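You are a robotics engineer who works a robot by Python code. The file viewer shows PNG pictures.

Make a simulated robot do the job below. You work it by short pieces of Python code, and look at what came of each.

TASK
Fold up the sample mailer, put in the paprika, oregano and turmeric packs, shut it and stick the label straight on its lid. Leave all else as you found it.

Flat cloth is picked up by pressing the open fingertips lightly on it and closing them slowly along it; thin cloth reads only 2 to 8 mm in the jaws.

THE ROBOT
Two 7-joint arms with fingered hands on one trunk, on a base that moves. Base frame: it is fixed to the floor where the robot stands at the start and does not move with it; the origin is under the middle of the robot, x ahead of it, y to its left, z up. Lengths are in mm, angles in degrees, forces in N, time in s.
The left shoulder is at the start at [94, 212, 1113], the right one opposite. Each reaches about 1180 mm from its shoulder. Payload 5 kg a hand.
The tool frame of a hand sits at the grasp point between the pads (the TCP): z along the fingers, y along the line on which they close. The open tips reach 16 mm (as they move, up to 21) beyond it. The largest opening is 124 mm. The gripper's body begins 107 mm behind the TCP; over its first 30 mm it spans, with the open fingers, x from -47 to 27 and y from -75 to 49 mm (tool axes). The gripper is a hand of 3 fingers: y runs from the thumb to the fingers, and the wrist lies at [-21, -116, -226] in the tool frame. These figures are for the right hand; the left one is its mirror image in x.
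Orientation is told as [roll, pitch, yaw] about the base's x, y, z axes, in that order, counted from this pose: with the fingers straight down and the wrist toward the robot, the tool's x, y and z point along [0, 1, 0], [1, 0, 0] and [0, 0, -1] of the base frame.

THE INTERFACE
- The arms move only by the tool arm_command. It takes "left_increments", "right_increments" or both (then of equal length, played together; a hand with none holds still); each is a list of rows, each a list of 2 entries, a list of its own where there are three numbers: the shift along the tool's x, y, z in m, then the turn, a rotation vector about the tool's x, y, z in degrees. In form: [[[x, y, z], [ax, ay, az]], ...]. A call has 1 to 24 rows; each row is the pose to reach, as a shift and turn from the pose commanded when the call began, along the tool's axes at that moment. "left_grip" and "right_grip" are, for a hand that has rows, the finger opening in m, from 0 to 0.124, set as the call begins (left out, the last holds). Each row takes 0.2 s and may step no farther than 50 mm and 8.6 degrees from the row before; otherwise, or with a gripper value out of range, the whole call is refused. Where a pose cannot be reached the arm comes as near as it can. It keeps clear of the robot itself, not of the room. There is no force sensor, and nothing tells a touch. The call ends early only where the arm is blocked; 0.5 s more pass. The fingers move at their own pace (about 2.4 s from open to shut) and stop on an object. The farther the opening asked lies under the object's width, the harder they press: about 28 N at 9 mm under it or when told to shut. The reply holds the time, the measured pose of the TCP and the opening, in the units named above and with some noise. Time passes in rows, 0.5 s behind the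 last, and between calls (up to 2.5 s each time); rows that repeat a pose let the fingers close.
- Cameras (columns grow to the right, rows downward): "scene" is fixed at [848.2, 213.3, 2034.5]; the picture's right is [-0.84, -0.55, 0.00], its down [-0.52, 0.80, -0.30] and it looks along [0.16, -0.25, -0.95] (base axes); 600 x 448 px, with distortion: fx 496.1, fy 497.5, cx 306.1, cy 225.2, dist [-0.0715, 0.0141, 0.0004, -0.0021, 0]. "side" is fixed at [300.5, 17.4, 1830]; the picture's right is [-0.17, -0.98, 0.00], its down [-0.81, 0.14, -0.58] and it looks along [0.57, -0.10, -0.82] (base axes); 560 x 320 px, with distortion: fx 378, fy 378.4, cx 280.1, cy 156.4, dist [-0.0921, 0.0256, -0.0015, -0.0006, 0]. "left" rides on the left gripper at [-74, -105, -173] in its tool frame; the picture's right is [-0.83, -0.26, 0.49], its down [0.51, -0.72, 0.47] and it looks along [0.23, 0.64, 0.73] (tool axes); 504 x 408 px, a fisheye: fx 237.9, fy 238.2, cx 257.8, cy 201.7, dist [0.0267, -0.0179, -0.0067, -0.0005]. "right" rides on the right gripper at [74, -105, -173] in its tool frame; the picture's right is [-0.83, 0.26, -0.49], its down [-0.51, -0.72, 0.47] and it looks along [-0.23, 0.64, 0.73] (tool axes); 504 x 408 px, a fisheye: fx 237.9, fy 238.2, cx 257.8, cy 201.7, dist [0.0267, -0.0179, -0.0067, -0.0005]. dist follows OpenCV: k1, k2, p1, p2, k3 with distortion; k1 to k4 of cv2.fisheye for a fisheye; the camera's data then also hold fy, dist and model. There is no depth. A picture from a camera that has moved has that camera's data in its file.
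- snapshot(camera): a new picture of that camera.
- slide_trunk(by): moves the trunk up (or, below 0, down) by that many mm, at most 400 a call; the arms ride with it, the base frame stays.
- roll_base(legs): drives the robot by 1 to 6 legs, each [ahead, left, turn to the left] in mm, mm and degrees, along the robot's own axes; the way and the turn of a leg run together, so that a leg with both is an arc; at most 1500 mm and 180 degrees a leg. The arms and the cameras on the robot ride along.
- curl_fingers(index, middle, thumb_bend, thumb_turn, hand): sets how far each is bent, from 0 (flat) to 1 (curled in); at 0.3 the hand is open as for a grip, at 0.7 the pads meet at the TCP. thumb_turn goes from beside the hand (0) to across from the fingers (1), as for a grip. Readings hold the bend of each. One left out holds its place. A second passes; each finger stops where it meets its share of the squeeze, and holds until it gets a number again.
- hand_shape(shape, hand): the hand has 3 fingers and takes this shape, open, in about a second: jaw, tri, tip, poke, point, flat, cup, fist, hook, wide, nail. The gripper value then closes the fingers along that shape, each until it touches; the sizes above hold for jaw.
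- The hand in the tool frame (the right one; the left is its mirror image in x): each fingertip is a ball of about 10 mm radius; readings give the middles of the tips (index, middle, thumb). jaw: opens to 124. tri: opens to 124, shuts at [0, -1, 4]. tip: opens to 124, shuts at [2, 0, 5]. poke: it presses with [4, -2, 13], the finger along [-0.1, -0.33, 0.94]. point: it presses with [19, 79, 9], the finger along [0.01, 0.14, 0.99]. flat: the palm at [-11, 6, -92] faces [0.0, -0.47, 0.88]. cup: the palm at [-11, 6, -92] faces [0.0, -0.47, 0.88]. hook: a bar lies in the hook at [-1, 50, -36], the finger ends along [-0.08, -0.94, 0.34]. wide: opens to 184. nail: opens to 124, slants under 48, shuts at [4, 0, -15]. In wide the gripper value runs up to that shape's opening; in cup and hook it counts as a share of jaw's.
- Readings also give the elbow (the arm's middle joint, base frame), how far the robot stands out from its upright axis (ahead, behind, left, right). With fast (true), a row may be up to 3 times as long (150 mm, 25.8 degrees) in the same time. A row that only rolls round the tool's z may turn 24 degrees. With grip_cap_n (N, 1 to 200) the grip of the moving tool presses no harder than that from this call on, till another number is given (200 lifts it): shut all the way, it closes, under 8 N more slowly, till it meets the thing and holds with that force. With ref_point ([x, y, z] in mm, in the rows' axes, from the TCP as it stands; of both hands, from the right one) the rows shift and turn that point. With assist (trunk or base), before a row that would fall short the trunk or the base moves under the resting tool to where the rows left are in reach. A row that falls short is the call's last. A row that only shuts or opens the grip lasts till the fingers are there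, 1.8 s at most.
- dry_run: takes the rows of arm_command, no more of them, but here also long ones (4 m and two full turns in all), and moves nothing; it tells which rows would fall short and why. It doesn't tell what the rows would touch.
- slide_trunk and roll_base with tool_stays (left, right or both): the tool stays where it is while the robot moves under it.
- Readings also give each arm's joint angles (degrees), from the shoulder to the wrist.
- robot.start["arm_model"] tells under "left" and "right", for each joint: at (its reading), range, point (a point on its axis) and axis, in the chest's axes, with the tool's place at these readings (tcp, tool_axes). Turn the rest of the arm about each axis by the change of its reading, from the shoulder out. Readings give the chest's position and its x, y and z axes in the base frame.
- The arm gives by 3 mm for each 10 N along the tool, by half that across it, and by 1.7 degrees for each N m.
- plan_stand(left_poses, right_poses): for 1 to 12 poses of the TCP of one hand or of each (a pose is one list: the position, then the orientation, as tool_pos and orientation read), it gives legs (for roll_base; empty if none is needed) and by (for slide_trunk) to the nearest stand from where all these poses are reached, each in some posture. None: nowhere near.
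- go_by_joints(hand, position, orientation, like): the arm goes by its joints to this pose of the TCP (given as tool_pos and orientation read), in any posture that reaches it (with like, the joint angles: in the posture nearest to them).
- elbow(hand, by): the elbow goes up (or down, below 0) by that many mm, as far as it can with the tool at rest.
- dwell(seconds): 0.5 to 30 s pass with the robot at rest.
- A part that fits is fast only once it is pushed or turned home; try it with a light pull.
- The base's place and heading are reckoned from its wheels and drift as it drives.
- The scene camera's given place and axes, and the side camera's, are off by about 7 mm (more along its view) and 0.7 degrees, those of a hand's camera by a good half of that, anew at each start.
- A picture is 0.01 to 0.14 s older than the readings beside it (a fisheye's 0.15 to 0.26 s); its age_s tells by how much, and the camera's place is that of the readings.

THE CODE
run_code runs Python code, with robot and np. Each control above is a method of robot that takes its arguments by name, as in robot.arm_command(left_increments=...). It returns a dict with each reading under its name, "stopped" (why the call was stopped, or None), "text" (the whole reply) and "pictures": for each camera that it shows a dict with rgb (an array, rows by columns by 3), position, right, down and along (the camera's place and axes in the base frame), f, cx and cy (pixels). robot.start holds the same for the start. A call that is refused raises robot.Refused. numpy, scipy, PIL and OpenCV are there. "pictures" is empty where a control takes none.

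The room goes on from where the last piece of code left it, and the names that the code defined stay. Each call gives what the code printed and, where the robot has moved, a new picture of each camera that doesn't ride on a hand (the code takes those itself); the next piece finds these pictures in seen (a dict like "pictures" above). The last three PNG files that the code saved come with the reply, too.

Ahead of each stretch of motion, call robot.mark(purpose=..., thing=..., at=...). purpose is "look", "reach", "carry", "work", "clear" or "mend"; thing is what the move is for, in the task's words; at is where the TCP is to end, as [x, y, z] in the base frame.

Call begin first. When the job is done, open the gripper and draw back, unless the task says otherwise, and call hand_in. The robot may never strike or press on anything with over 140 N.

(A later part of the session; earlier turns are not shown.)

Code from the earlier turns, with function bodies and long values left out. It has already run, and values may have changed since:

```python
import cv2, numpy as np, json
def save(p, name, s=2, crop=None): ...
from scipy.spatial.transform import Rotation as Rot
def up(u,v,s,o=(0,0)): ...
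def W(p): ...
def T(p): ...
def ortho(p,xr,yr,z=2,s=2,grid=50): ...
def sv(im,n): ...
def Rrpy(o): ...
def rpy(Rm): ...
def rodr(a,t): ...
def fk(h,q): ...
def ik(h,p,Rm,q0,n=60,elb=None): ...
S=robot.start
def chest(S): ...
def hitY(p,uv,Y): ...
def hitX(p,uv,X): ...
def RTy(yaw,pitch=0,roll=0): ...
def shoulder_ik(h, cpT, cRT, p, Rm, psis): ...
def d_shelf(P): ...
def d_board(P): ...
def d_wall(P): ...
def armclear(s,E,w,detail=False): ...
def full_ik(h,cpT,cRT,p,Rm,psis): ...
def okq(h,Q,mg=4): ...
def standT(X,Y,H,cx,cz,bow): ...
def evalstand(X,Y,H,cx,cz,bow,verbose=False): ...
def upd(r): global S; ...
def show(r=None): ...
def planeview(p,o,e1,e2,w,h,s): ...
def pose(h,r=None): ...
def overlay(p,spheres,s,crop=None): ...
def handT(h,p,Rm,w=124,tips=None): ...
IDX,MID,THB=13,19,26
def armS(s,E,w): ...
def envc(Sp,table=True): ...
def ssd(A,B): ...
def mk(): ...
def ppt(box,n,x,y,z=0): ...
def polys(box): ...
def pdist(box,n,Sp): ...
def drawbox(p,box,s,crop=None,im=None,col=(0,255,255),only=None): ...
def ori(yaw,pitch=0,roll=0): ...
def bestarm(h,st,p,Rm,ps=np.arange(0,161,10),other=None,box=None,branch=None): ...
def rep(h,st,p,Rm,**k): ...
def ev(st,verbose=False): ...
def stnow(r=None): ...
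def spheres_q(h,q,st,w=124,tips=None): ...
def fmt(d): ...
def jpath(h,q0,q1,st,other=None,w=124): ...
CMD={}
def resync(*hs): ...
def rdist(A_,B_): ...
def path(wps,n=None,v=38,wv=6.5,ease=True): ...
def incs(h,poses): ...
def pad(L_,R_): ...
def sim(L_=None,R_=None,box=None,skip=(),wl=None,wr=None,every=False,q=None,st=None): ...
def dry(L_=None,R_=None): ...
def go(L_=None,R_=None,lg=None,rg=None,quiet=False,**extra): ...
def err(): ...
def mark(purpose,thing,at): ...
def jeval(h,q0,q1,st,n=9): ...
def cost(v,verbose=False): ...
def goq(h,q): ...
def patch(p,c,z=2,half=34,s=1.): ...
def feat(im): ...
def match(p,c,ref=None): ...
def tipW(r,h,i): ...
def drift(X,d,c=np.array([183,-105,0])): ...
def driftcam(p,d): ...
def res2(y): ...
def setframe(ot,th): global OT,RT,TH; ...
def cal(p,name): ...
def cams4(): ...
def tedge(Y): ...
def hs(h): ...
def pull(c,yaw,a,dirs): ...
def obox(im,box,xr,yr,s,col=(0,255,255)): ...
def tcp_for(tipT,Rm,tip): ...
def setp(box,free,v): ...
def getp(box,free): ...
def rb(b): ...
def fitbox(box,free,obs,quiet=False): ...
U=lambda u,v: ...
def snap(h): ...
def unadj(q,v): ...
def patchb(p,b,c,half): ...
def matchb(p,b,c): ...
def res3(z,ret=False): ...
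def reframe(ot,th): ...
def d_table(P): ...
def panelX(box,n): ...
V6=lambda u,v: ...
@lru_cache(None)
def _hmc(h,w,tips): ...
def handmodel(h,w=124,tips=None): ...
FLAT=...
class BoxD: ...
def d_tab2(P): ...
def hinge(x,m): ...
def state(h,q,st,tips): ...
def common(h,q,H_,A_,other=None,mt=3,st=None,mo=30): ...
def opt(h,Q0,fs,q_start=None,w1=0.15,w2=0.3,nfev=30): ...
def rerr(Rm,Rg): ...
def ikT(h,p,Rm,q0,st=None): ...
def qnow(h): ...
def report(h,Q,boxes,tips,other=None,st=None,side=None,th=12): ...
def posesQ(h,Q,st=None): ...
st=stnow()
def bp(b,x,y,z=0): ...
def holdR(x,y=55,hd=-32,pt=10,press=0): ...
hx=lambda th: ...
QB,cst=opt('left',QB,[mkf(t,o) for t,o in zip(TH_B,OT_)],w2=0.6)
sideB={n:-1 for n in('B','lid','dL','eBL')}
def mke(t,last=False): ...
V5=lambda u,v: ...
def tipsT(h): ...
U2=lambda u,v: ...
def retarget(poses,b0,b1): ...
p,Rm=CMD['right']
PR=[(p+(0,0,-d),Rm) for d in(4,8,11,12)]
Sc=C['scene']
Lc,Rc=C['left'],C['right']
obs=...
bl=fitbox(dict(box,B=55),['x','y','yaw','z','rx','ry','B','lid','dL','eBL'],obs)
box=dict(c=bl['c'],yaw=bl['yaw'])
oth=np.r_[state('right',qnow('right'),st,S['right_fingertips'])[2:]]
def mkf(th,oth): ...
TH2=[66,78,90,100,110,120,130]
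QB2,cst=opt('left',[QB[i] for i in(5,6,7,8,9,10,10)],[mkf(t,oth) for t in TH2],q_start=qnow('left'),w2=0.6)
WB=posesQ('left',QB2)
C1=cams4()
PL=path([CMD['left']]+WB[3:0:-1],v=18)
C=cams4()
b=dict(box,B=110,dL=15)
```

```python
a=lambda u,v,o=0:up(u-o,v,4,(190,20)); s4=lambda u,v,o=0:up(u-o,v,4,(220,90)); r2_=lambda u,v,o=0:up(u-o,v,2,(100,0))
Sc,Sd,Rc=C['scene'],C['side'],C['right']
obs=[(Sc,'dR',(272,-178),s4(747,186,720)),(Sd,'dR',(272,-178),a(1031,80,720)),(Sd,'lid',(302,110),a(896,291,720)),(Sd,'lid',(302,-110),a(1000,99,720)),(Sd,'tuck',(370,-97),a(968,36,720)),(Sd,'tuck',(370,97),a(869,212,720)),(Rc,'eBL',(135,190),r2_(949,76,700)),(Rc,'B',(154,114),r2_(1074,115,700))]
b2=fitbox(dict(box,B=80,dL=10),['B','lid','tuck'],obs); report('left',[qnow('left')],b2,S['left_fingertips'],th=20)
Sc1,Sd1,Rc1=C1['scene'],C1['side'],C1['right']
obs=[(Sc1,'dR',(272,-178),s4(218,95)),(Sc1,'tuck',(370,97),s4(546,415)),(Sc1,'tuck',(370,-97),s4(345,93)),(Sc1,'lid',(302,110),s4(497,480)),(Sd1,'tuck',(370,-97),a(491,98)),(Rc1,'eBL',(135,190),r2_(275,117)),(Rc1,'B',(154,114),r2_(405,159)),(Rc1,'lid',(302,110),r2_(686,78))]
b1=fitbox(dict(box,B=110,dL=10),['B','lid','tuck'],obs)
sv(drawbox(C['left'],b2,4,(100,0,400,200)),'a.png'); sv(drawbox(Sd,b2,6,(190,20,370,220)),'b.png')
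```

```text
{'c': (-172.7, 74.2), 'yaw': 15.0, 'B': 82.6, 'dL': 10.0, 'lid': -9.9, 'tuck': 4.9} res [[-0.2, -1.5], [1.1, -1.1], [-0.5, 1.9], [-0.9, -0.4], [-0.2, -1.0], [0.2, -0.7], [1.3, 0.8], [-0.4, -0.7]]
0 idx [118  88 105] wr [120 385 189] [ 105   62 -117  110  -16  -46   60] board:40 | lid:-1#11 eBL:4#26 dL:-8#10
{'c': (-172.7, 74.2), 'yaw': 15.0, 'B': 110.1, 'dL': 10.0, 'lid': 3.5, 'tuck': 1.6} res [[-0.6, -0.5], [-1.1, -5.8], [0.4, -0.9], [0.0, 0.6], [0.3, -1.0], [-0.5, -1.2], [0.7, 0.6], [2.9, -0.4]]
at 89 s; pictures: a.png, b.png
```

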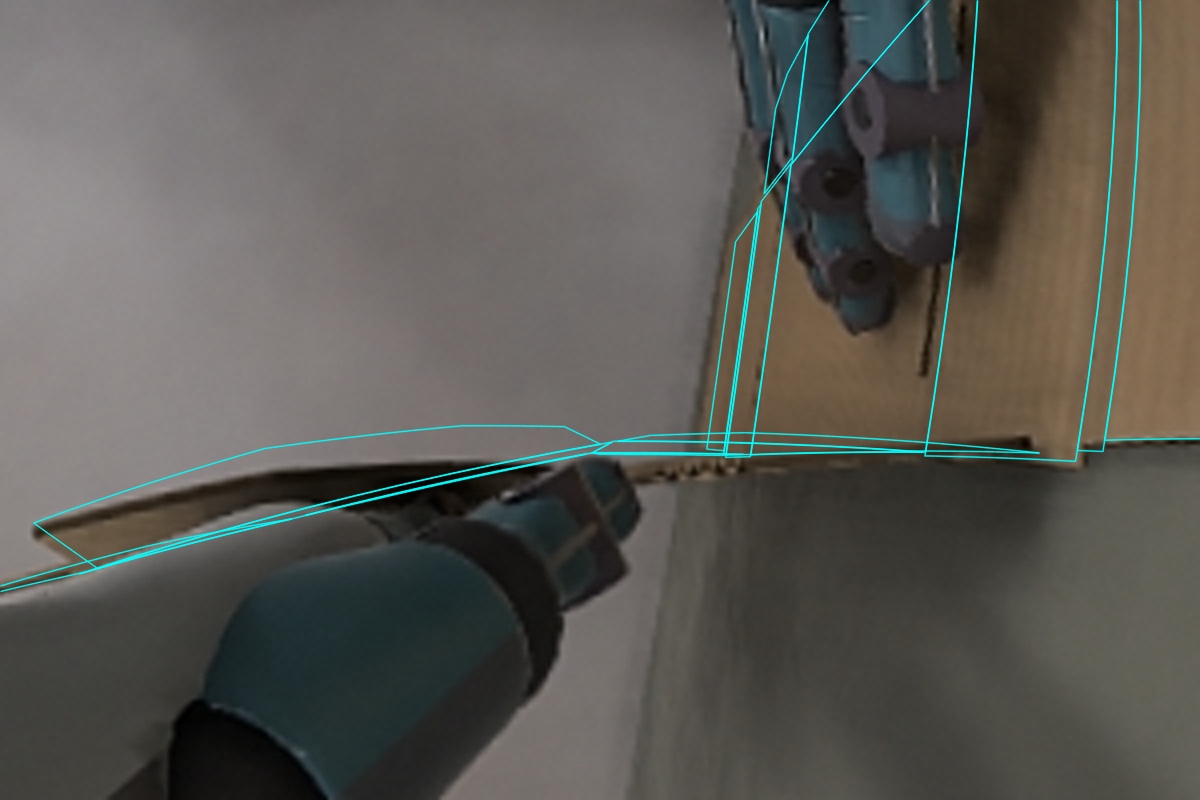

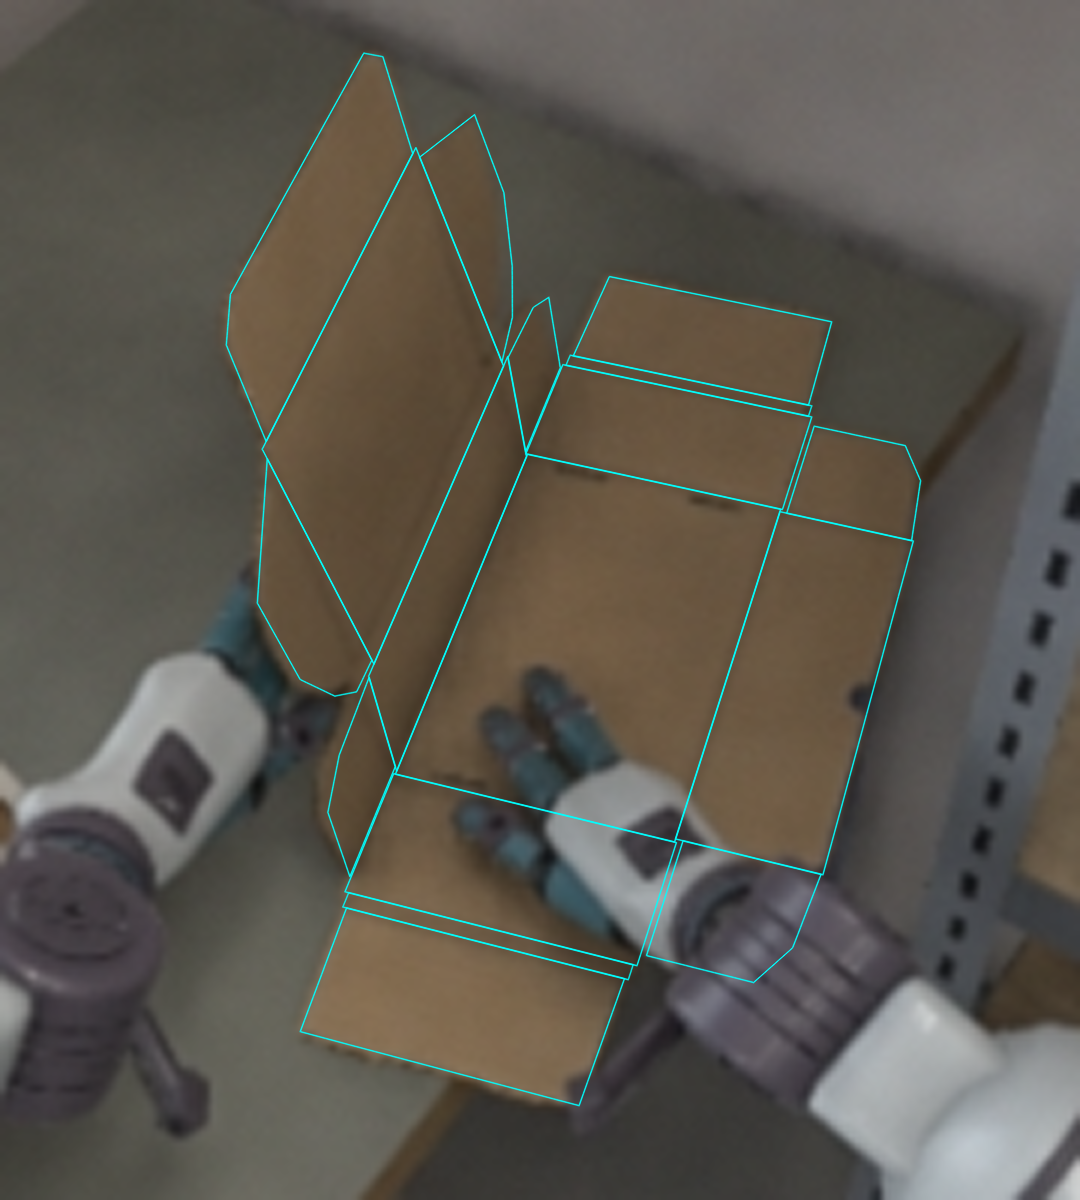

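```python
WB0=retarget(posesQ('left',QB),dict(c=(-173,79),yaw=19),box)
PL=path([CMD['left'],WB[0],(WB0[3][0]+(-3,12,4),WB0[3][1])],v=18); sim(PL); go(PL); C=cams4()
Sc,Sd,Rc=C['scene'],C['side'],C['right']; b=dict(box,B=72,lid=-5)
sv(np.hstack([drawbox(Sd,b,5,(170,20,370,220))]),'a.png'); sv(drawbox(Sc,b,5,(190,90,400,330)),'b.png'); sv(drawbox(C['left'],b,4,(100,0,400,200)),'c.png')
```

```text
6 rows | l.lim:31@0 l.board:20@5 l.table:33@5 arms:84@0
  q {'left': [98, 61, -113, 106, -13, -48, 74], 'right': [49, 14, -48, 99, 1, -65, 26]}
t 91.2 stopped: None base [183.6, -105.3, -8.7]
left T [-10.5 313.9   5.4] [ 36.5 -20.3 -85.2] w 119.0 flat q [  98   61 -113  106  -13  -48   74] elb [-57. 846. 381.]
right T [-268.2  195.8  -46.8] [ -9.4 -13.1 -31.1] w 119.0 flat q [ 49  14 -48  99   1 -65  26] elb [-826.  354.   45.]
  left meas-cmd [-0.4  0.3  1.2] [ 0.1  0.1 -0.1] tips [[-16, 118, -30], [16, 132, -25], [-52, 70, -58]]
  right meas-cmd [ 1.1 -1.8  7.1] [-1.  -2.9 -0.4] tips [[16, 119, -31], [-15, 131, -25], [51, 69, -57]]
at 91 s; pictures: scene, side, a.png, b.png, c.png
```

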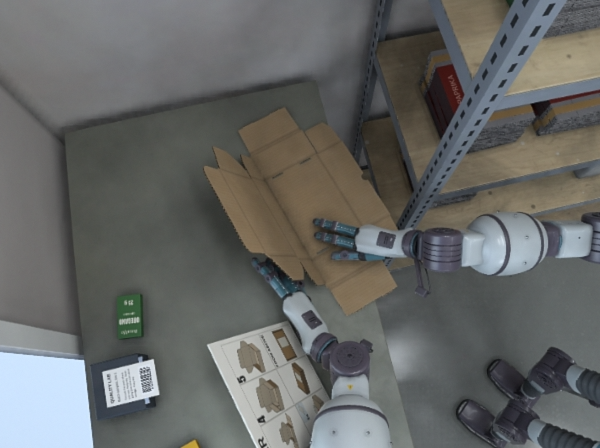

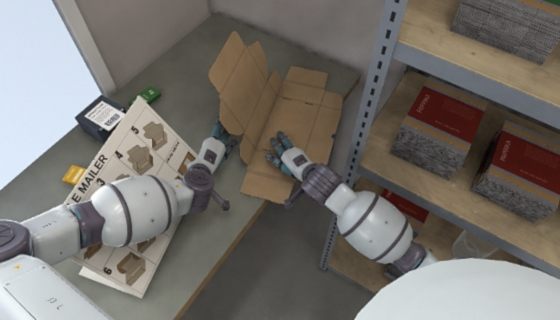

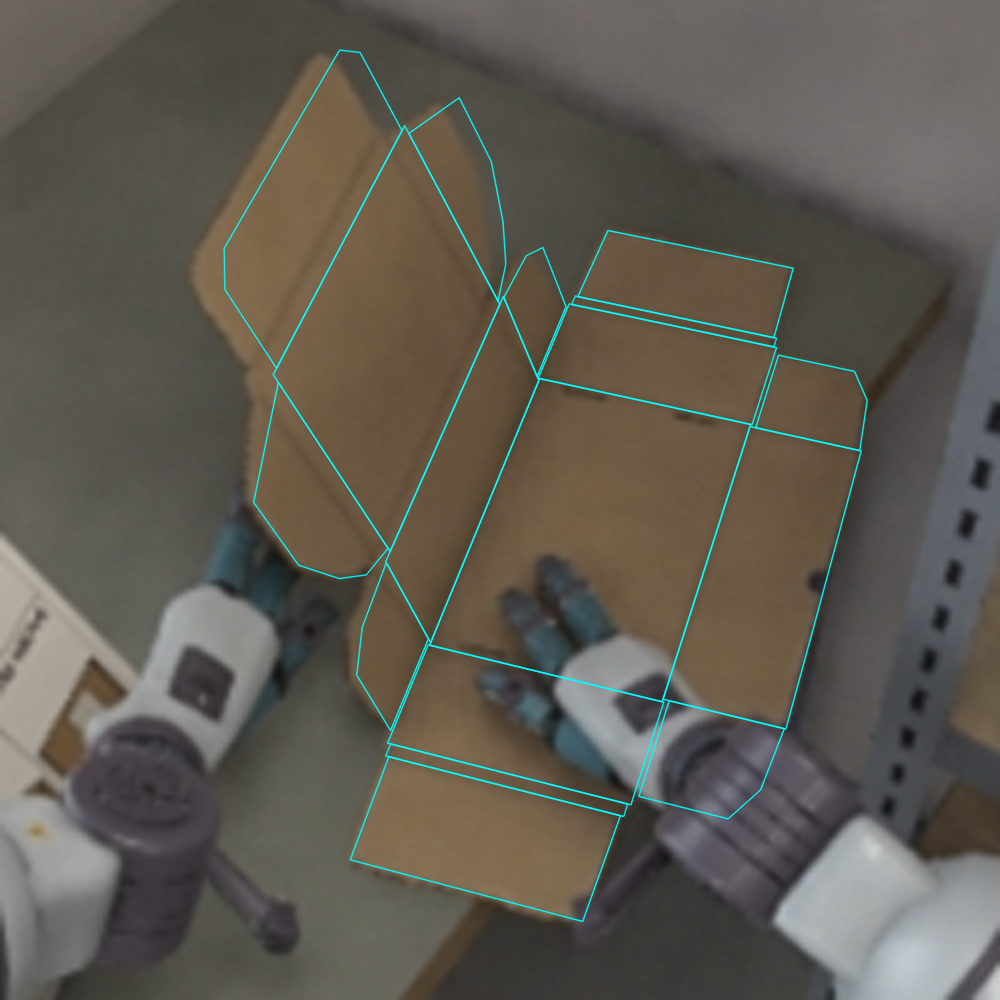

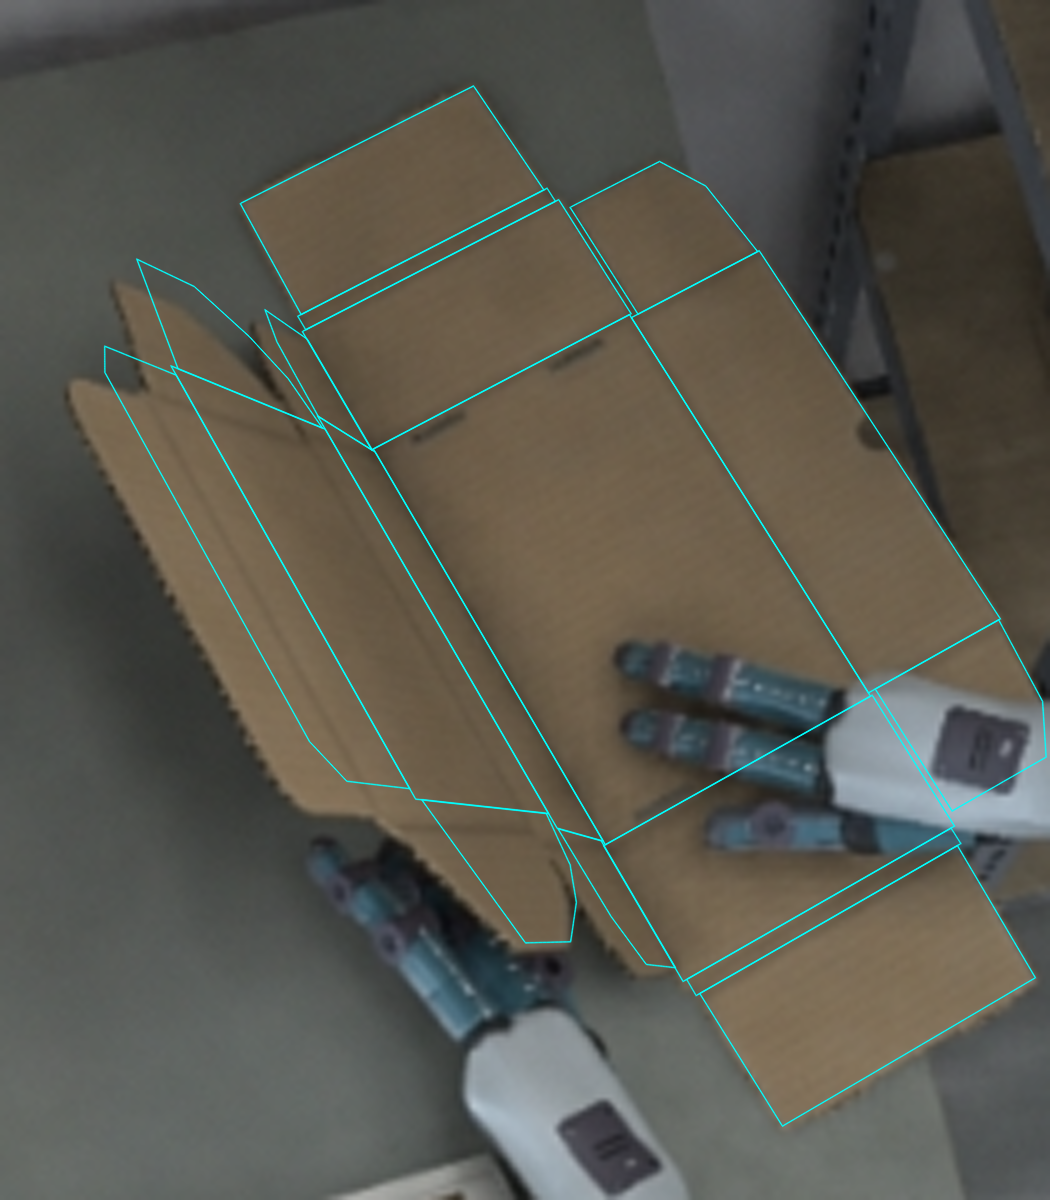

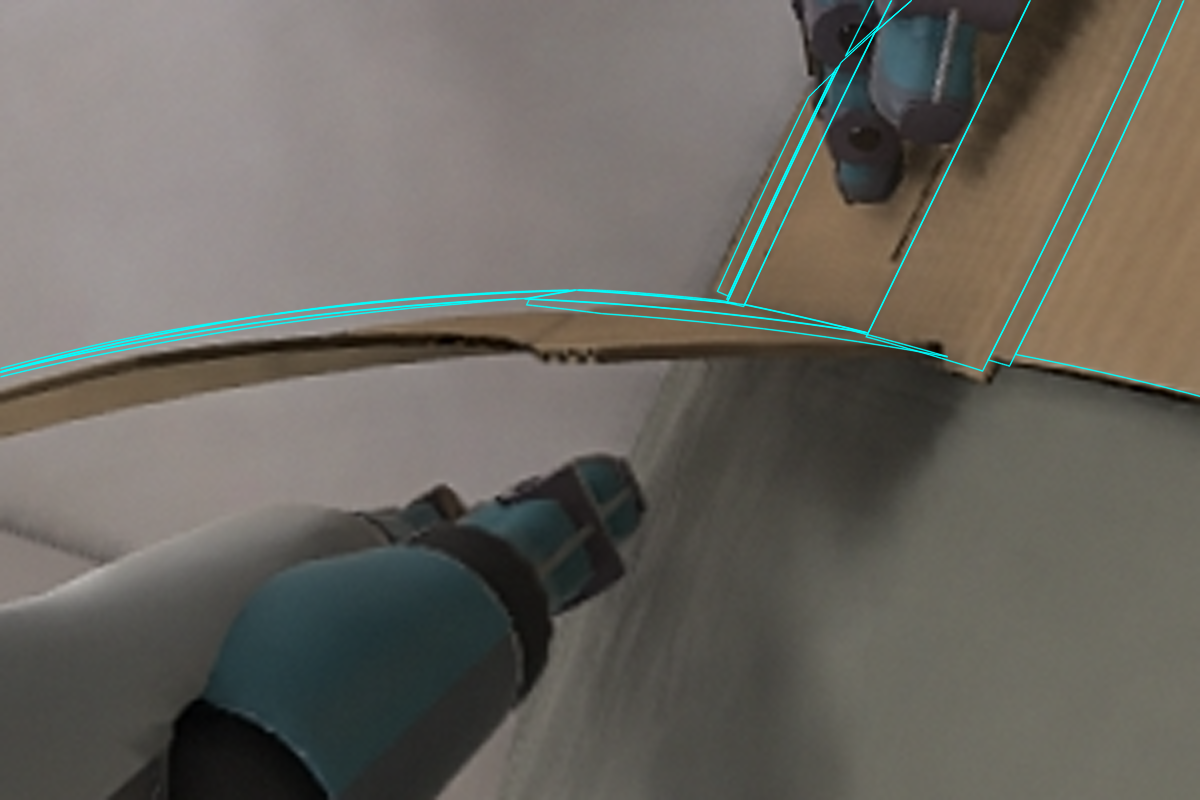

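```python
p,Rm=CMD['right']; ex=bp(box,1,0)-bp(box,0,0); ey=bp(box,0,1)-bp(box,0,0); ez=np.array([0,0,1.])
pH=p-ex*36+ez*2
PR=[(p+ez*9,Rm),(p+ez*17-ex*8,Rm),(p+ez*18-ex*26,Rm),(pH+ez*9,Rm),(pH+ez*2,Rm),(pH,Rm)]
qh=ikT('right',pH+ez*6,Rm,qnow('right')); oth=np.r_[state('right',qh,st,S['right_fingertips'])[2:]]
report('right',[qh],dict(box,B=131,lid=6),S['right_fingertips'],th=25)
QB2,cst=opt('left',QB2,[mkf(t,oth) for t in TH2],q_start=qnow('left'),w2=0.6)
report('left',QB2,[dict(box,B=t,lid=2,dL=15) for t in TH2],FLAT['left'],oth,side=sideB)
WB=posesQ('left',QB2)
PL=[CMD['left']]*2+path([CMD['left']]+WB,v=17); sim(PL,PR); dry(PL,PR)
```

```text
0 idx [-3 79  2] wr [-192  267  156] [ 48  17 -47 102   5 -68  24] table:-8 | base:-10#13 F:24#15 eFL:13#22 SL:1#26 TL:21#22
0 idx [141  88  93] wr [127 382 179] [ 105   61 -118  109  -12  -46   70] board:36 oth:120 | lid:-4#11 eBL:-2#26 dL:-10#10
1 idx [117  88 106] wr [119 383 190] [ 106   61 -119  110  -13  -45   68] board:42 oth:106 | lid:-3#11 eBL:2#26 dL:-8#10
2 idx [ 90  88 112] wr [109 382 196] [ 107   61 -120  111  -14  -44   66] oth:91 | lid:-3#11 eBL:7#26 dL:-6#10
3 idx [ 67  88 112] wr [101 380 199] [ 108   60 -121  112  -15  -43   64] oth:77 | lid:-3#11 eBL:8#25 dL:-5#26
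4 idx [ 45  88 108] wr [ 93 377 199] [ 109   59 -122  112  -16  -42   62] oth:63 | lid:-3#12 eBL:9#25 dL:-6#26
5 idx [ 27  88 100] wr [ 86 373 197] [ 110   57 -123  112  -16  -41   60] oth:51 | lid:-3#13 eBL:8#25 dL:-6#26
6 idx [11 88 91] wr [ 79 369 193] [ 110   56 -124  112  -17  -40   58] oth:38 | lid:-2#13 eBL:7#25 dL:-5#26
14 rows | l.lim:28@13 l.board:19@0 l.table:33@0 r.lim:36@0 r.shelf:49@3 r.table:-10@4 arms:38@13
  q {'left': [106, 57, -119, 112, -16, -39, 54], 'right': [48, 17, -47, 101, 4, -68, 24]}
  dry: every row is in reach
at 91 s; pictures: scene, side
```

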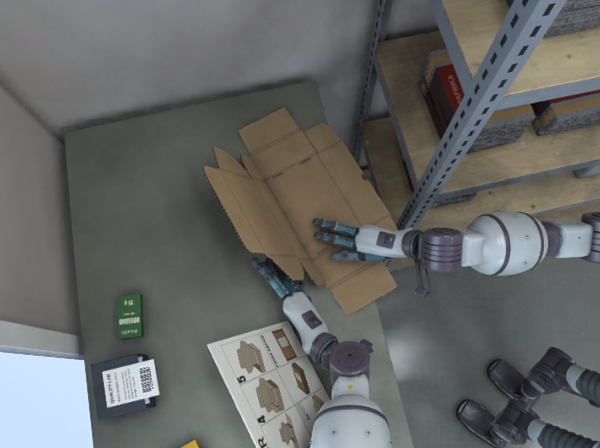

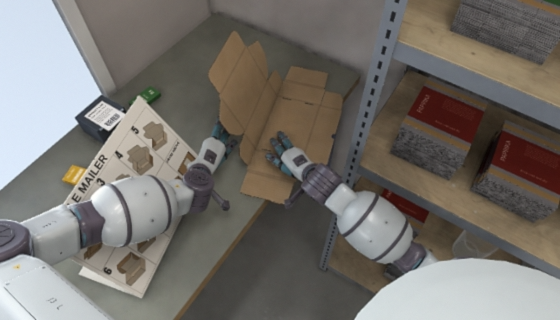

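```python
PL=[CMD['left']]+PL
mark('work','sample mailer',PL[-1][0]); go(PL,PR); C1=cams4()
PL=path([CMD['left']]+WB[5::-1],v=22); go(PL); C=cams4()
b=dict(box,B=130,lid=4); b2=dict(box,B=87,lid=-2)
sv(np.hstack([drawbox(C1['side'],b,4,(190,20,370,220)),drawbox(C['side'],b2,4,(190,20,370,220))]),'a.png')
sv(np.hstack([drawbox(C1['scene'],b,4,(220,90,400,330)),drawbox(C['scene'],b2,4,(220,90,400,330))]),'b.png')
sv(np.hstack([drawbox(C1['right'],b,2,(100,0,450,300)),drawbox(C['right'],b2,2,(100,0,450,300))]),'c.png')
```

```text
t 94.6 stopped: None base [183.6, -105.3, -8.7]
left T [-103.   252.9   60.2] [  51.   -11.7 -114.8] w 119.0 flat q [ 107   58 -119  112  -16  -39   54] elb [-57. 811. 412.]
right T [-302.4  187.9  -45. ] [ -9.6 -12.6 -30.8] w 119.0 flat q [ 47  17 -46 103   3 -66  24] elb [-860.  350.   47.]
  left meas-cmd [ 2.8  1.5 -0. ] [-0.3  0.   0.1] tips [[-16, 118, -30], [16, 132, -25], [-51, 70, -58]]
  right meas-cmd [ 1.7 -0.3  6.9] [-1.  -2.3 -0.1] tips [[15, 119, -31], [-16, 131, -24], [51, 69, -57]]
t 96.6 stopped: None base [183.6, -105.3, -8.7]
left T [-22.6 304.9  42.2] [ 39.6 -19.3 -91. ] w 119.0 flat q [ 102   62 -115  109  -11  -46   68] elb [-58. 852. 400.]
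right T [-304.1  188.2  -44.6] [ -9.6 -12.8 -31.1] w 0.0 flat q [ 47  17 -46 103   3 -66  25] elb [-857.  350.   44.]
  left meas-cmd [2.4 3.  1. ] [ 0.2 -0.   0.2] tips [[-17, 118, -30], [16, 132, -25], [-55, 67, -58]]
  right meas-cmd [-0.1 -0.   7.3] [-1.1 -2.5 -0.4] tips [[17, 119, -30], [-15, 131, -23], [51, 69, -57]]
at 97 s; pictures: scene, side, a.png, b.png, c.png
```

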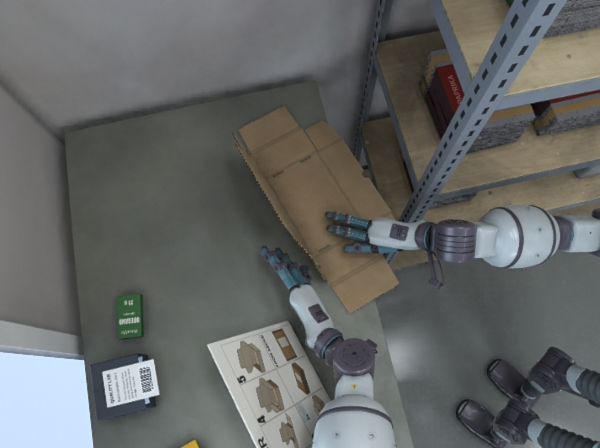

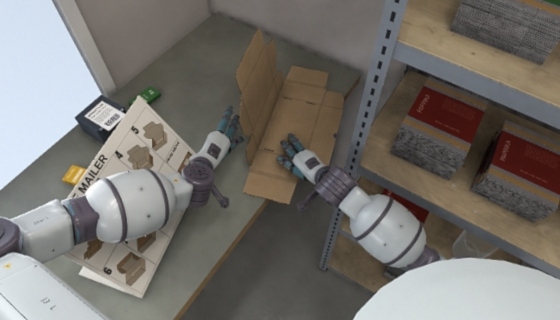

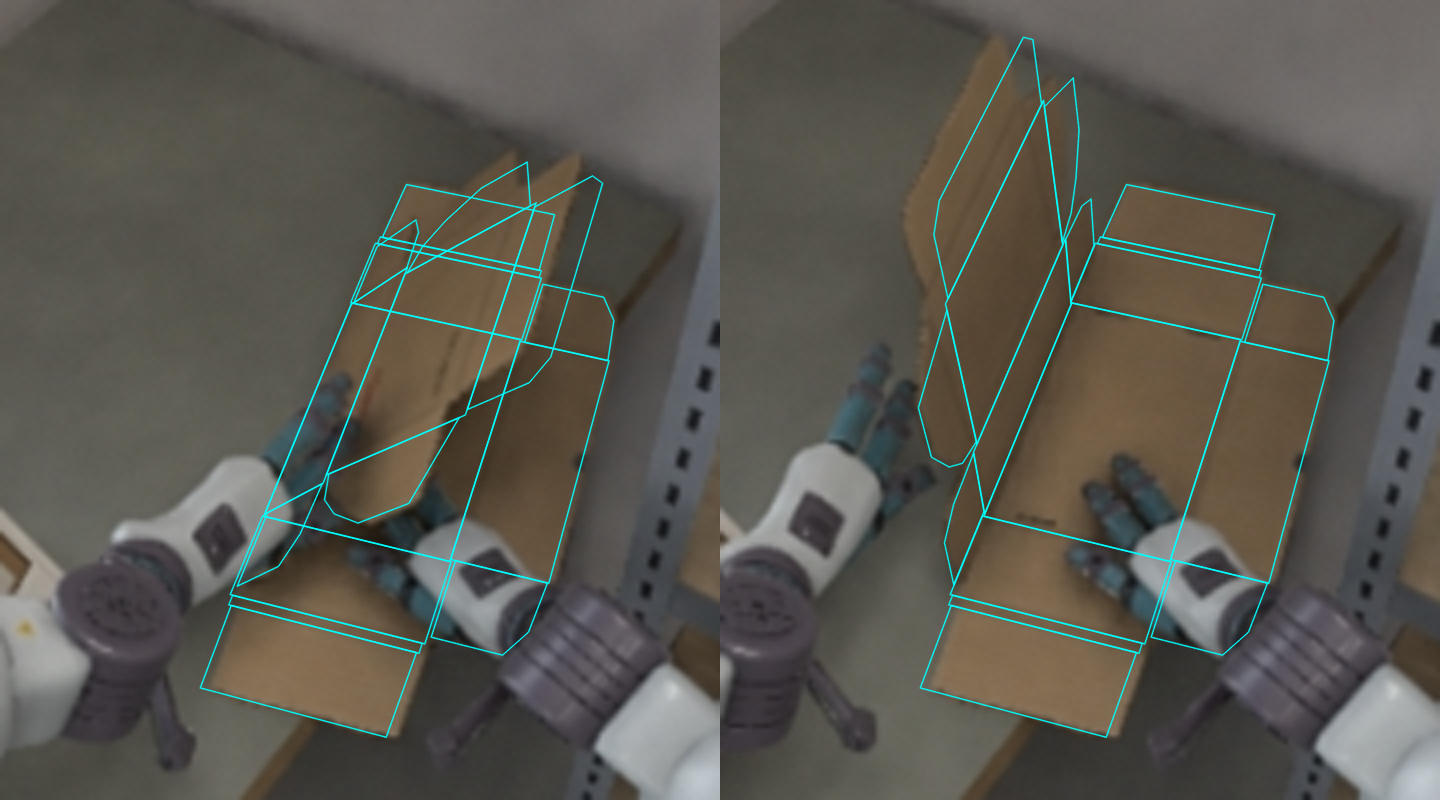

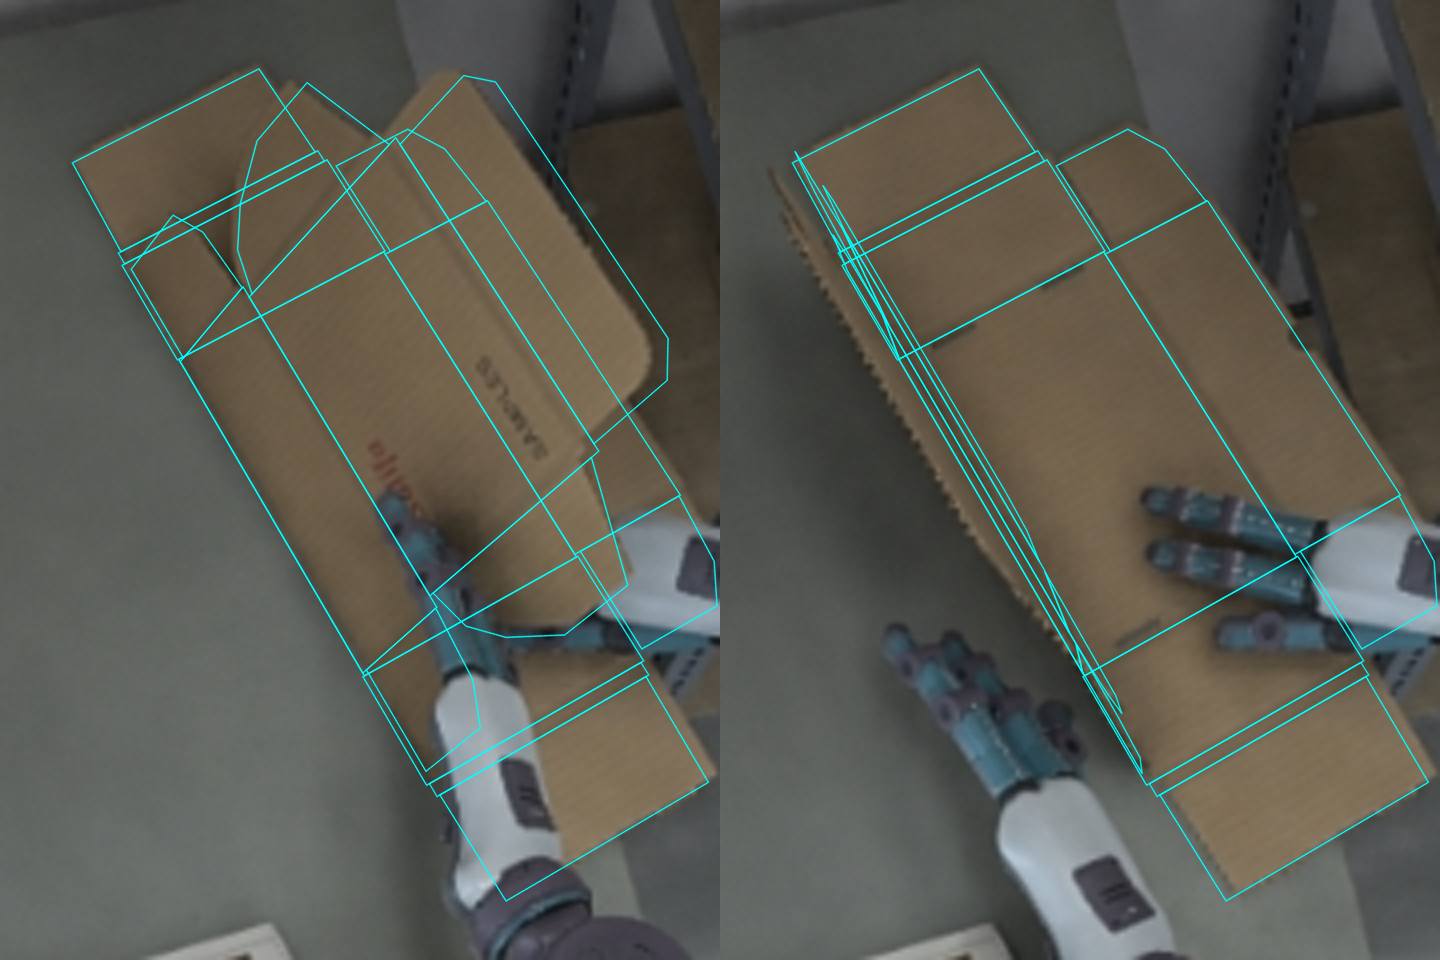

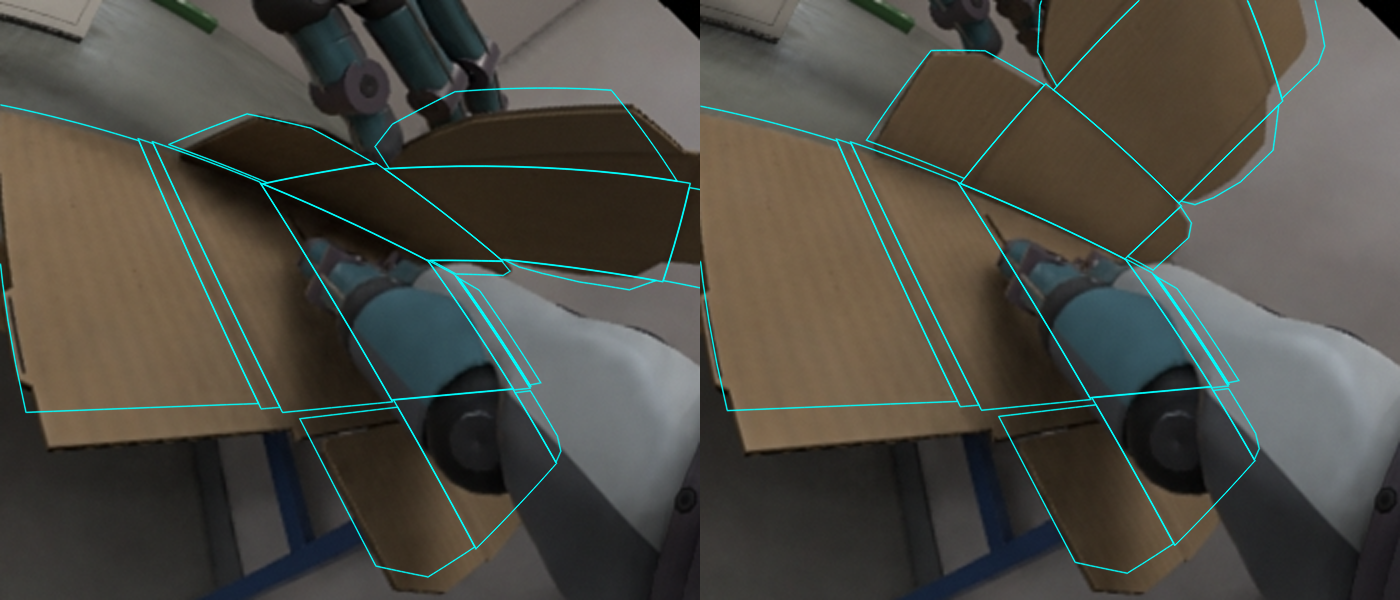

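```python
Sc,Sd,Rc=C['scene'],C['side'],C['right']
obs=[(Sc,'base',(40.5,115.3),s4(1139,633,720)),(Sc,'base',(40.5,-115.3),s4(954,335,720)),(Sc,'base',(-40.5,-115.3),s4(1063,278,720)),(Sc,'IL',(71,280),s4(1236,895,720)),(Sc,'IL',(-71,280),s4(1436,773,720)),(Sc,'IR',(-71,-280),s4(978,64,720)),(Sc,'dR',(272,-178),s4(768,168,720)),(Sd,'dR',(272,-178),a(1052,76,720)),(Sd,'lid',(302,110),a(926,291,720)),(Sd,'tuck',(370,-97),a(997,33,720)),(Rc,'eBL',(135,190),r2_(935,53,700)),(Rc,'B',(154,114),r2_(1052,86,700)),(Rc,'IL',(-71,280),r2_(747,452,700))]
box=fitbox(dict(box,B=83),['x','y','yaw','B','lid'],obs); box['dL']=3
ex=bp(box,1,0)-bp(box,0,0); ey=bp(box,0,1)-bp(box,0,0)
def holdflat(h,b,x,y,hd,pt,press=0):
    Rm=ori(b['yaw']+hd,pt); tips=np.array(FLAT[h])
    for k in range(5):
        dz=(Rm@(tips[0]-tips[1])); ax=np.cross(dz,[0,0,1.]); ax/=np.linalg.norm(ax)
        Rm=rodr(ax,-np.arcsin(dz[2]/np.linalg.norm(dz)))@Rm
    return tcp_for(bp(b,x,y,9.5-press),Rm,tips[:2].mean(0)),Rm
for hd,pt,x_,y_ in((-90,3,32,45),(-95,0,32,45),(-100,0,30,45),(-90,-10,32,45)):
    qh=ikT('left',*holdflat('left',box,x_,y_,hd,pt),qnow('left')); report('left',[qh],dict(box,F=128),FLAT['left'],th=30)
qh=ikT('left',*holdflat('left',box,32,45,-92,0),qnow('left')); oth=np.r_[state('left',qh,st,FLAT['left'])[2:]]
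THF=[0,14,28,42,56,70,84,98,112,128]
sideF={n:-1 for n in('F','eFL')}
def mkF(th):
    b=dict(box,F=th); bd=BoxD(b,['F','eFL','SL','TL','IL','base','B','lid','dL','eBL'])
    def f(q):
        p,Rm,H_,A_=state('right',q,st,FLAT['right']); Sp=np.r_[H_,A_[8:]]; D=bd.d(Sp,sideF); Lc=bd.local(H_[[IDX,MID,THB],:3])[0]
        r=[3*(D[0,8:20].min()+2)], hinge(D[0,20:],4), hinge(D[0,:8],10), 0.6*hinge(D[1],2), hinge(D[2:].min(0),8), [0.6*(Lc[0,1]-62),0.6*(Lc[0,0]+128)], common('right',q,H_,A_,oth)
        return np.concatenate(r)
    return f
Q0=[];q=qnow('right')
for th in THF:
    b=dict(box,F=th); Rm=ori(box['yaw']-62,np.interp(th,[0,128],[40,5]))
    q=ikT('right',tcp_for(ppt(b,'F',-128,62,-14),Rm,FLAT['right'][0]),Rm,q); Q0.append(q)
QF,cst=opt('right',Q0,[mkF(t) for t in THF],w2=0.6); print(cst)
report('right',QF,[dict(box,F=t) for t in THF],FLAT['right'],oth,side=sideF)
```

```text
{'c': (-177.9, 71.6), 'yaw': 16.0, 'B': 83.2, 'lid': -4.6} res [[0.3, 0.1], [0.1, 0.1], [-0.1, -0.4], [1.1, -1.0], [1.0, -0.9], [-0.1, 0.2], [0.6, -0.5], [0.4, 0.1], [-0.2, 2.9], [-0.8, -0.0], [-0.9, 0.5], [-0.9, 1.2], [0.2, -0.7]]
0 idx [16 52 10] wr [ 20 309 176] [ 101   47 -112  106   21  -50   73] table:-0 | base:-3#13 F:19#25 B:18#19 eFL:17#22 eBL:26#14 SL:12#25
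0 idx [17 53 10] wr [ 36 302 187] [ 104   47 -115  105   26  -46   67] table:-0 | base:-3#13 F:22#26 B:19#19 eFL:22#25 eBL:21#4 SL:14#25 dL:27#4
0 idx [16 54 10] wr [ 57 301 187] [ 106   48 -118  104   28  -40   63] table:-0 | base:-3#13 F:24#26 B:18#14 lid:27#14 eFL:25#26 eBL:13#4 SL:14#26 dL:19#4
0 idx [16 51 10] wr [ -8 269 224] [ 107   42 -114  104   40  -59   63] table:-0 | base:-3#13 F:8#25 B:18#19 eFL:5#22 SL:23#25
13.344094901424594
0 idx [-128   64  -29] wr [-129  369  -57] [ 34   6 -47  83 -76 -76  57] oth:81 | F:-2#19 eFL:5#16
1 idx [-132   63   -9] wr [-132  369  -28] [ 34   7 -48  88 -72 -78  51] oth:77 | F:-2#19 eFL:-0#10
2 idx [-135   64    2] wr [-137  370   -3] [ 35   9 -49  92 -68 -80  45] oth:78 | F:-2#10 eFL:-0#10
3 idx [-135   64   14] wr [-142  370   25] [ 36  10 -49  96 -63 -81  39] shelf:45 oth:59 | F:-2#10 eFL:0#10
4 idx [-130   64   28] wr [-149  368   56] [ 37  12 -50 100 -58 -82  32] oth:44 | F:-2#10 eFL:0#10
5 idx [-119   63   42] wr [-159  364   86] [ 39  13 -50 103 -52 -81  24] oth:35 | F:-2#10 eFL:0#10
6 idx [-102   63   51] wr [-167  357  112] [ 41  15 -51 106 -46 -80  17] table:45 oth:33 | F:-2#10 eFL:0#10
7 idx [-81  64  55] wr [-174  346  132] [ 44  17 -52 107 -39 -78  10] table:39 oth:32 | F:-2#10 eFL:0#10
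8 idx [-65  64  53] wr [-181  331  148] [ 47  19 -53 108 -32 -75   2] table:34 oth:36 | F:-2#13 eFL:3#26
9 idx [-51  64  48] wr [-187  315  161] [ 50  21 -53 108 -25 -73  -5] table:29 oth:29 | F:-2#13 eFL:4#26
at 97 s; pictures: none, as the robot has not moved
```

```python
def travel(h,wps,box,tips,n=None,other=None,margin=12,q0=None,q1=None,side=None,v=30,keep=0.04,mo=30,w2=0.8,ramp=5):
    """refine a waypoint path [(p,R)...] (first = now, last = goal) for clearance; returns joints per row"""
    P=path(wps,n=n,v=v); q=qnow(h) if q0 is None else q0; qs=q.copy(); Q=[]
    for p,Rm in P: q=ikT(h,p,Rm,q); Q.append(q)
    N=len(P); Q=np.array(Q)
    if q1 is not None: Q=Q+np.outer(np.arange(1,N+1)/N,q1-Q[-1])*(np.abs(q1-Q[-1]).max()<60)
    fs=[]
    for i in range(N):
        b=box[min(i,len(box)-1)] if isinstance(box,list) else box; o=other[min(i,len(other)-1)] if isinstance(other,list) else other
        tp_i=tips[min(i,len(tips)-1)] if np.ndim(tips)==3 else tips
        def f(q,i=i,bd=BoxD(b),o=o,tp_i=tp_i):
            p,Rm,H_,A_=state(h,q,st,tp_i); Sp=np.r_[H_,A_[8:]]; m=min(margin,-2+ramp*(i+1),-3+ramp*(N-1-i))
            k=3 if i==N-1 else keep
            r=[k*(p-P[i][0]),k*4*rerr(Rm,P[i][1]),hinge(bd.d(Sp,side).min(0),m)*(i<N-1),common(h,q,H_,A_,o,mt=m,mo=mo)*(1 if i<N-1 else 0.3)]
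            if q1 is not None and i==N-1: r.append(0.5*(q-q1))
            return np.concatenate(r)
        fs.append(f)
    Q,c=opt(h,Q,fs,q_start=qs,w1=0.1,w2=w2); PP=posesQ(h,Q); PP[-1]=P[-1]
    return Q,PP,c
def chk(h,PP):
    ps=[CMD[h]]+PP; return round(max(np.linalg.norm(a[0]-b[0]) for a,b in zip(ps,ps[1:]))),round(max(rdist(a[1],b[1]) for a,b in zip(ps,ps[1:])),1)
def at(h,b,x,y,z_,Rm,i=0,tips=None): return tcp_for(bp(b,x,y,z_),Rm,(tips or FLAT[h])[i]),Rm
yw=box['yaw']
HLp=holdflat('left',box,32,58,-92,0,press=-4); qh=ikT('left',*HLp,qnow('left')); oth=np.r_[state('left',qh,st,FLAT['left'])[2:]]
QF,cst=opt('right',QF,[mkF(t) for t in THF],w2=0.6); WF=posesQ('right',QF); print(cst)
F0=(WF[0][0]-ez*5,WF[0][1])
wR=[pose('right'),at('right',box,-40,115,40,ori(yw-55,10)),at('right',box,-125,205,28,ori(yw-80,22)),at('right',box,-131,215,-12,ori(yw-88,32)),at('right',box,-130,165,-34,F0[1]),F0]
QR,PR,c=travel('right',wR,box,FLAT['right'],n=20,q1=QF[0]); print(c,chk('right',PR))
OR=[np.r_[state('right',q,st,FLAT['right'])[2:]] for q in QR]
wL=[CMD['left'],at('left',box,125,195,90,ori(yw-95,8,20)),at('left',box,75,215,70,ori(yw-95,0,8)),at('left',box,20,160,45,HLp[1]),HLp]
QL,PL,c=travel('left',wL,box,FLAT['left'],n=20,other=OR); print(c,chk('left',PL))
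report('right',QR[::2],box,FLAT['right']); report('left',QL[::2],box,FLAT['left'],OR[::2])
q=sim(PL,PR,box,wl=FLAT['left'],wr=FLAT['right']); dry(PL,PR)
```

```text
10.656992781084494
24.74801496351534 (47, np.float64(8.0))
20.817479530535387 (35, np.float64(5.4))
0 idx [-25  99  38] wr [-212  298  179] [ 46  20 -45 110   5 -70  30] table:26 | 
1 idx [-52 135  43] wr [-212  366  167] [ 39  18 -46 116  -9 -74  40] table:34 | 
2 idx [-87 172  37] wr [-209  432  146] [ 32  17 -48 120 -23 -78  50]  | 
3 idx [-116  200   25] wr [-197  482  115] [ 27  15 -51 119 -38 -82  56]  | 
4 idx [-127  216    7] wr [-175  512   72] [ 25  13 -55 114 -51 -84  58]  | 
5 idx [-128  217   -6] wr [-156  521   28] [ 26  12 -58 108 -62 -87  54]  | 
6 idx [-136  206  -23] wr [-152  512  -16] [ 28  13 -60 102 -70 -89  48]  | 
7 idx [-142  183  -43] wr [-153  489  -54] [ 31  13 -61  96 -74 -91  41]  | 
8 idx [-137  146  -50] wr [-148  451  -70] [ 34  13 -62  90 -74 -90  38]  | eFL:11#19
9 idx [-130   94  -44] wr [-139  399  -69] [ 39  12 -61  86 -72 -88  37]  | F:5#19 eFL:8#17
0 idx [151  97  96] wr [155 387 196] [ 105   64 -116  110   -6  -41   68] board:36 oth:137 | 
1 idx [154 117  98] wr [174 400 214] [ 109   66 -119  111    3  -34   68] board:38 oth:159 | 
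2 idx [153 140 101] wr [189 417 227] [ 113   69 -122  112   12  -28   69] board:39 oth:178 | 
3 idx [144 166 103] wr [194 438 234] [ 115   72 -125  115   20  -24   70] board:40 oth:188 | 
4 idx [127 191  98] wr [185 458 236] [ 117   74 -127  118   27  -23   71] oth:208 | 
5 idx [104 212  79] wr [162 469 235] [ 118   73 -129  121   30  -27   71] oth:190 | 
6 idx [ 71 216  53] wr [125 460 230] [ 118   69 -130  123   30  -33   71] table:34 oth:165 | 
7 idx [ 16 182  52] wr [ 73 422 234] [ 117   61 -128  122   28  -39   71] table:36 oth:137 | 
8 idx [ 15 135  38] wr [ 49 378 222] [ 115   54 -127  117   26  -44   73] table:26 oth:124 | 
9 idx [16 89 22] wr [ 31 337 202] [ 112   48 -125  111   25  -47   76] table:11 oth:101 | base:9#19
20 rows | l.lim:21@13 l.board:34@0 l.table:4@19 r.lim:24@5 r.shelf:46@14 r.table:26@0 r.base:23@0 arms:92@19 r.eFL:7@18 r.IL:15@8 l.eBL:11@13 l.base:1@19 l.B:18@19 l.SL:16@19 r.F:2@19
  q {'left': [107, 46, -120, 108, 25, -49, 74], 'right': [39, 11, -57, 83, -74, -84, 37]}
  dry: every row is in reach
at 97 s; pictures: scene, side
```

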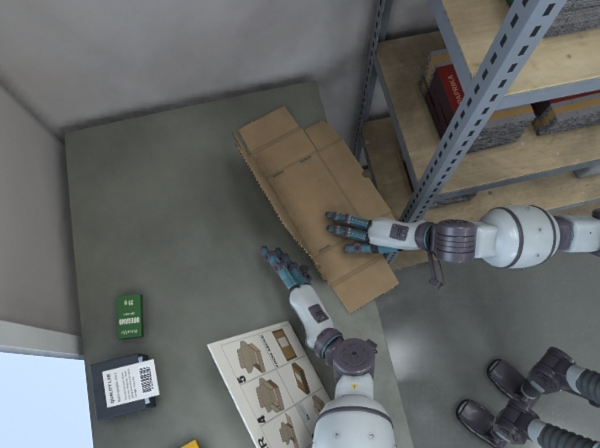

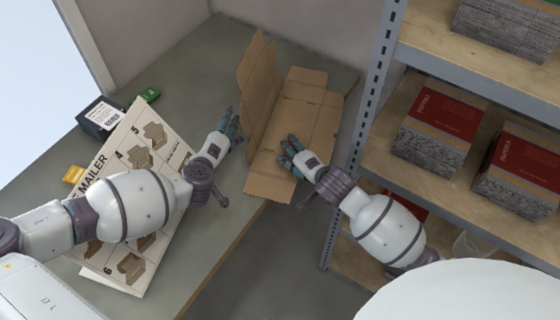

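```python
p,Rm=CMD['right']
PR2=[(p+ez*16,Rm)]+PR; PL2=[CMD['left']]+PL+[(HLp[0]-ez*d,HLp[1]) for d in(7,13,17)]
print(chk('right',PR2),chk('left',PL2))
mark('reach','sample mailer',F0[0]); go(PL2,PR2)
C=cams4(); print(tipsT('left').round(1))
PF=path([CMD['right']]+WF,v=13); Bx=[dict(box,F=t) for t in np.interp(np.arange(len(PF)),[0,len(PF)-1],[0,128])]
sim(None,PF); dry(None,PF)
sv(drawbox(C['scene'],box,4,(200,90,460,350)),'a.png'); sv(drawbox(C['left'],box,2),'b.png'); save(C['right'],'c.png',2)
```

```text
(37, np.float64(8.0)) (35, np.float64(5.4))
t 102.7 stopped: None base [183.6, -105.3, -8.7]
left T [-183.2  252.5  -34.6] [ 11.4  -6.5 -76.2] w 0.0 flat q [ 105   47 -118  107   21  -48   76] elb [-69. 726. 403.]
right T [-425.2  138.   -89.7] [-73.5 -27.3 -37.4] w 0.0 flat q [ 39  11 -57  83 -74 -84  37] elb [-845.  430.    6.]
  left meas-cmd [ 2.  -3.4  5.9] [-1.8  0.3  0.3] tips [[-16, 120, -31], [16, 132, -25], [-51, 68, -59]]
  right meas-cmd [ 0.4  1.9 -0.3] [-0.2 -0.3  0. ] tips [[17, 119, -30], [-15, 131, -24], [51, 69, -57]]
[[-176.9  134.4    6.1]
 [-142.7  131.     7.3]
 [-228.2  177.    20.4]]
17 rows | r.lim:31@2 r.shelf:45@7 r.table:27@16 arms:29@10
  q {'left': [105, 47, -118, 107, 21, -48, 76], 'right': [48, 21, -52, 108, -27, -70, -5]}
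  dry: every row is in reach
at 103 s; pictures: scene, side, a.png, b.png, c.png
```

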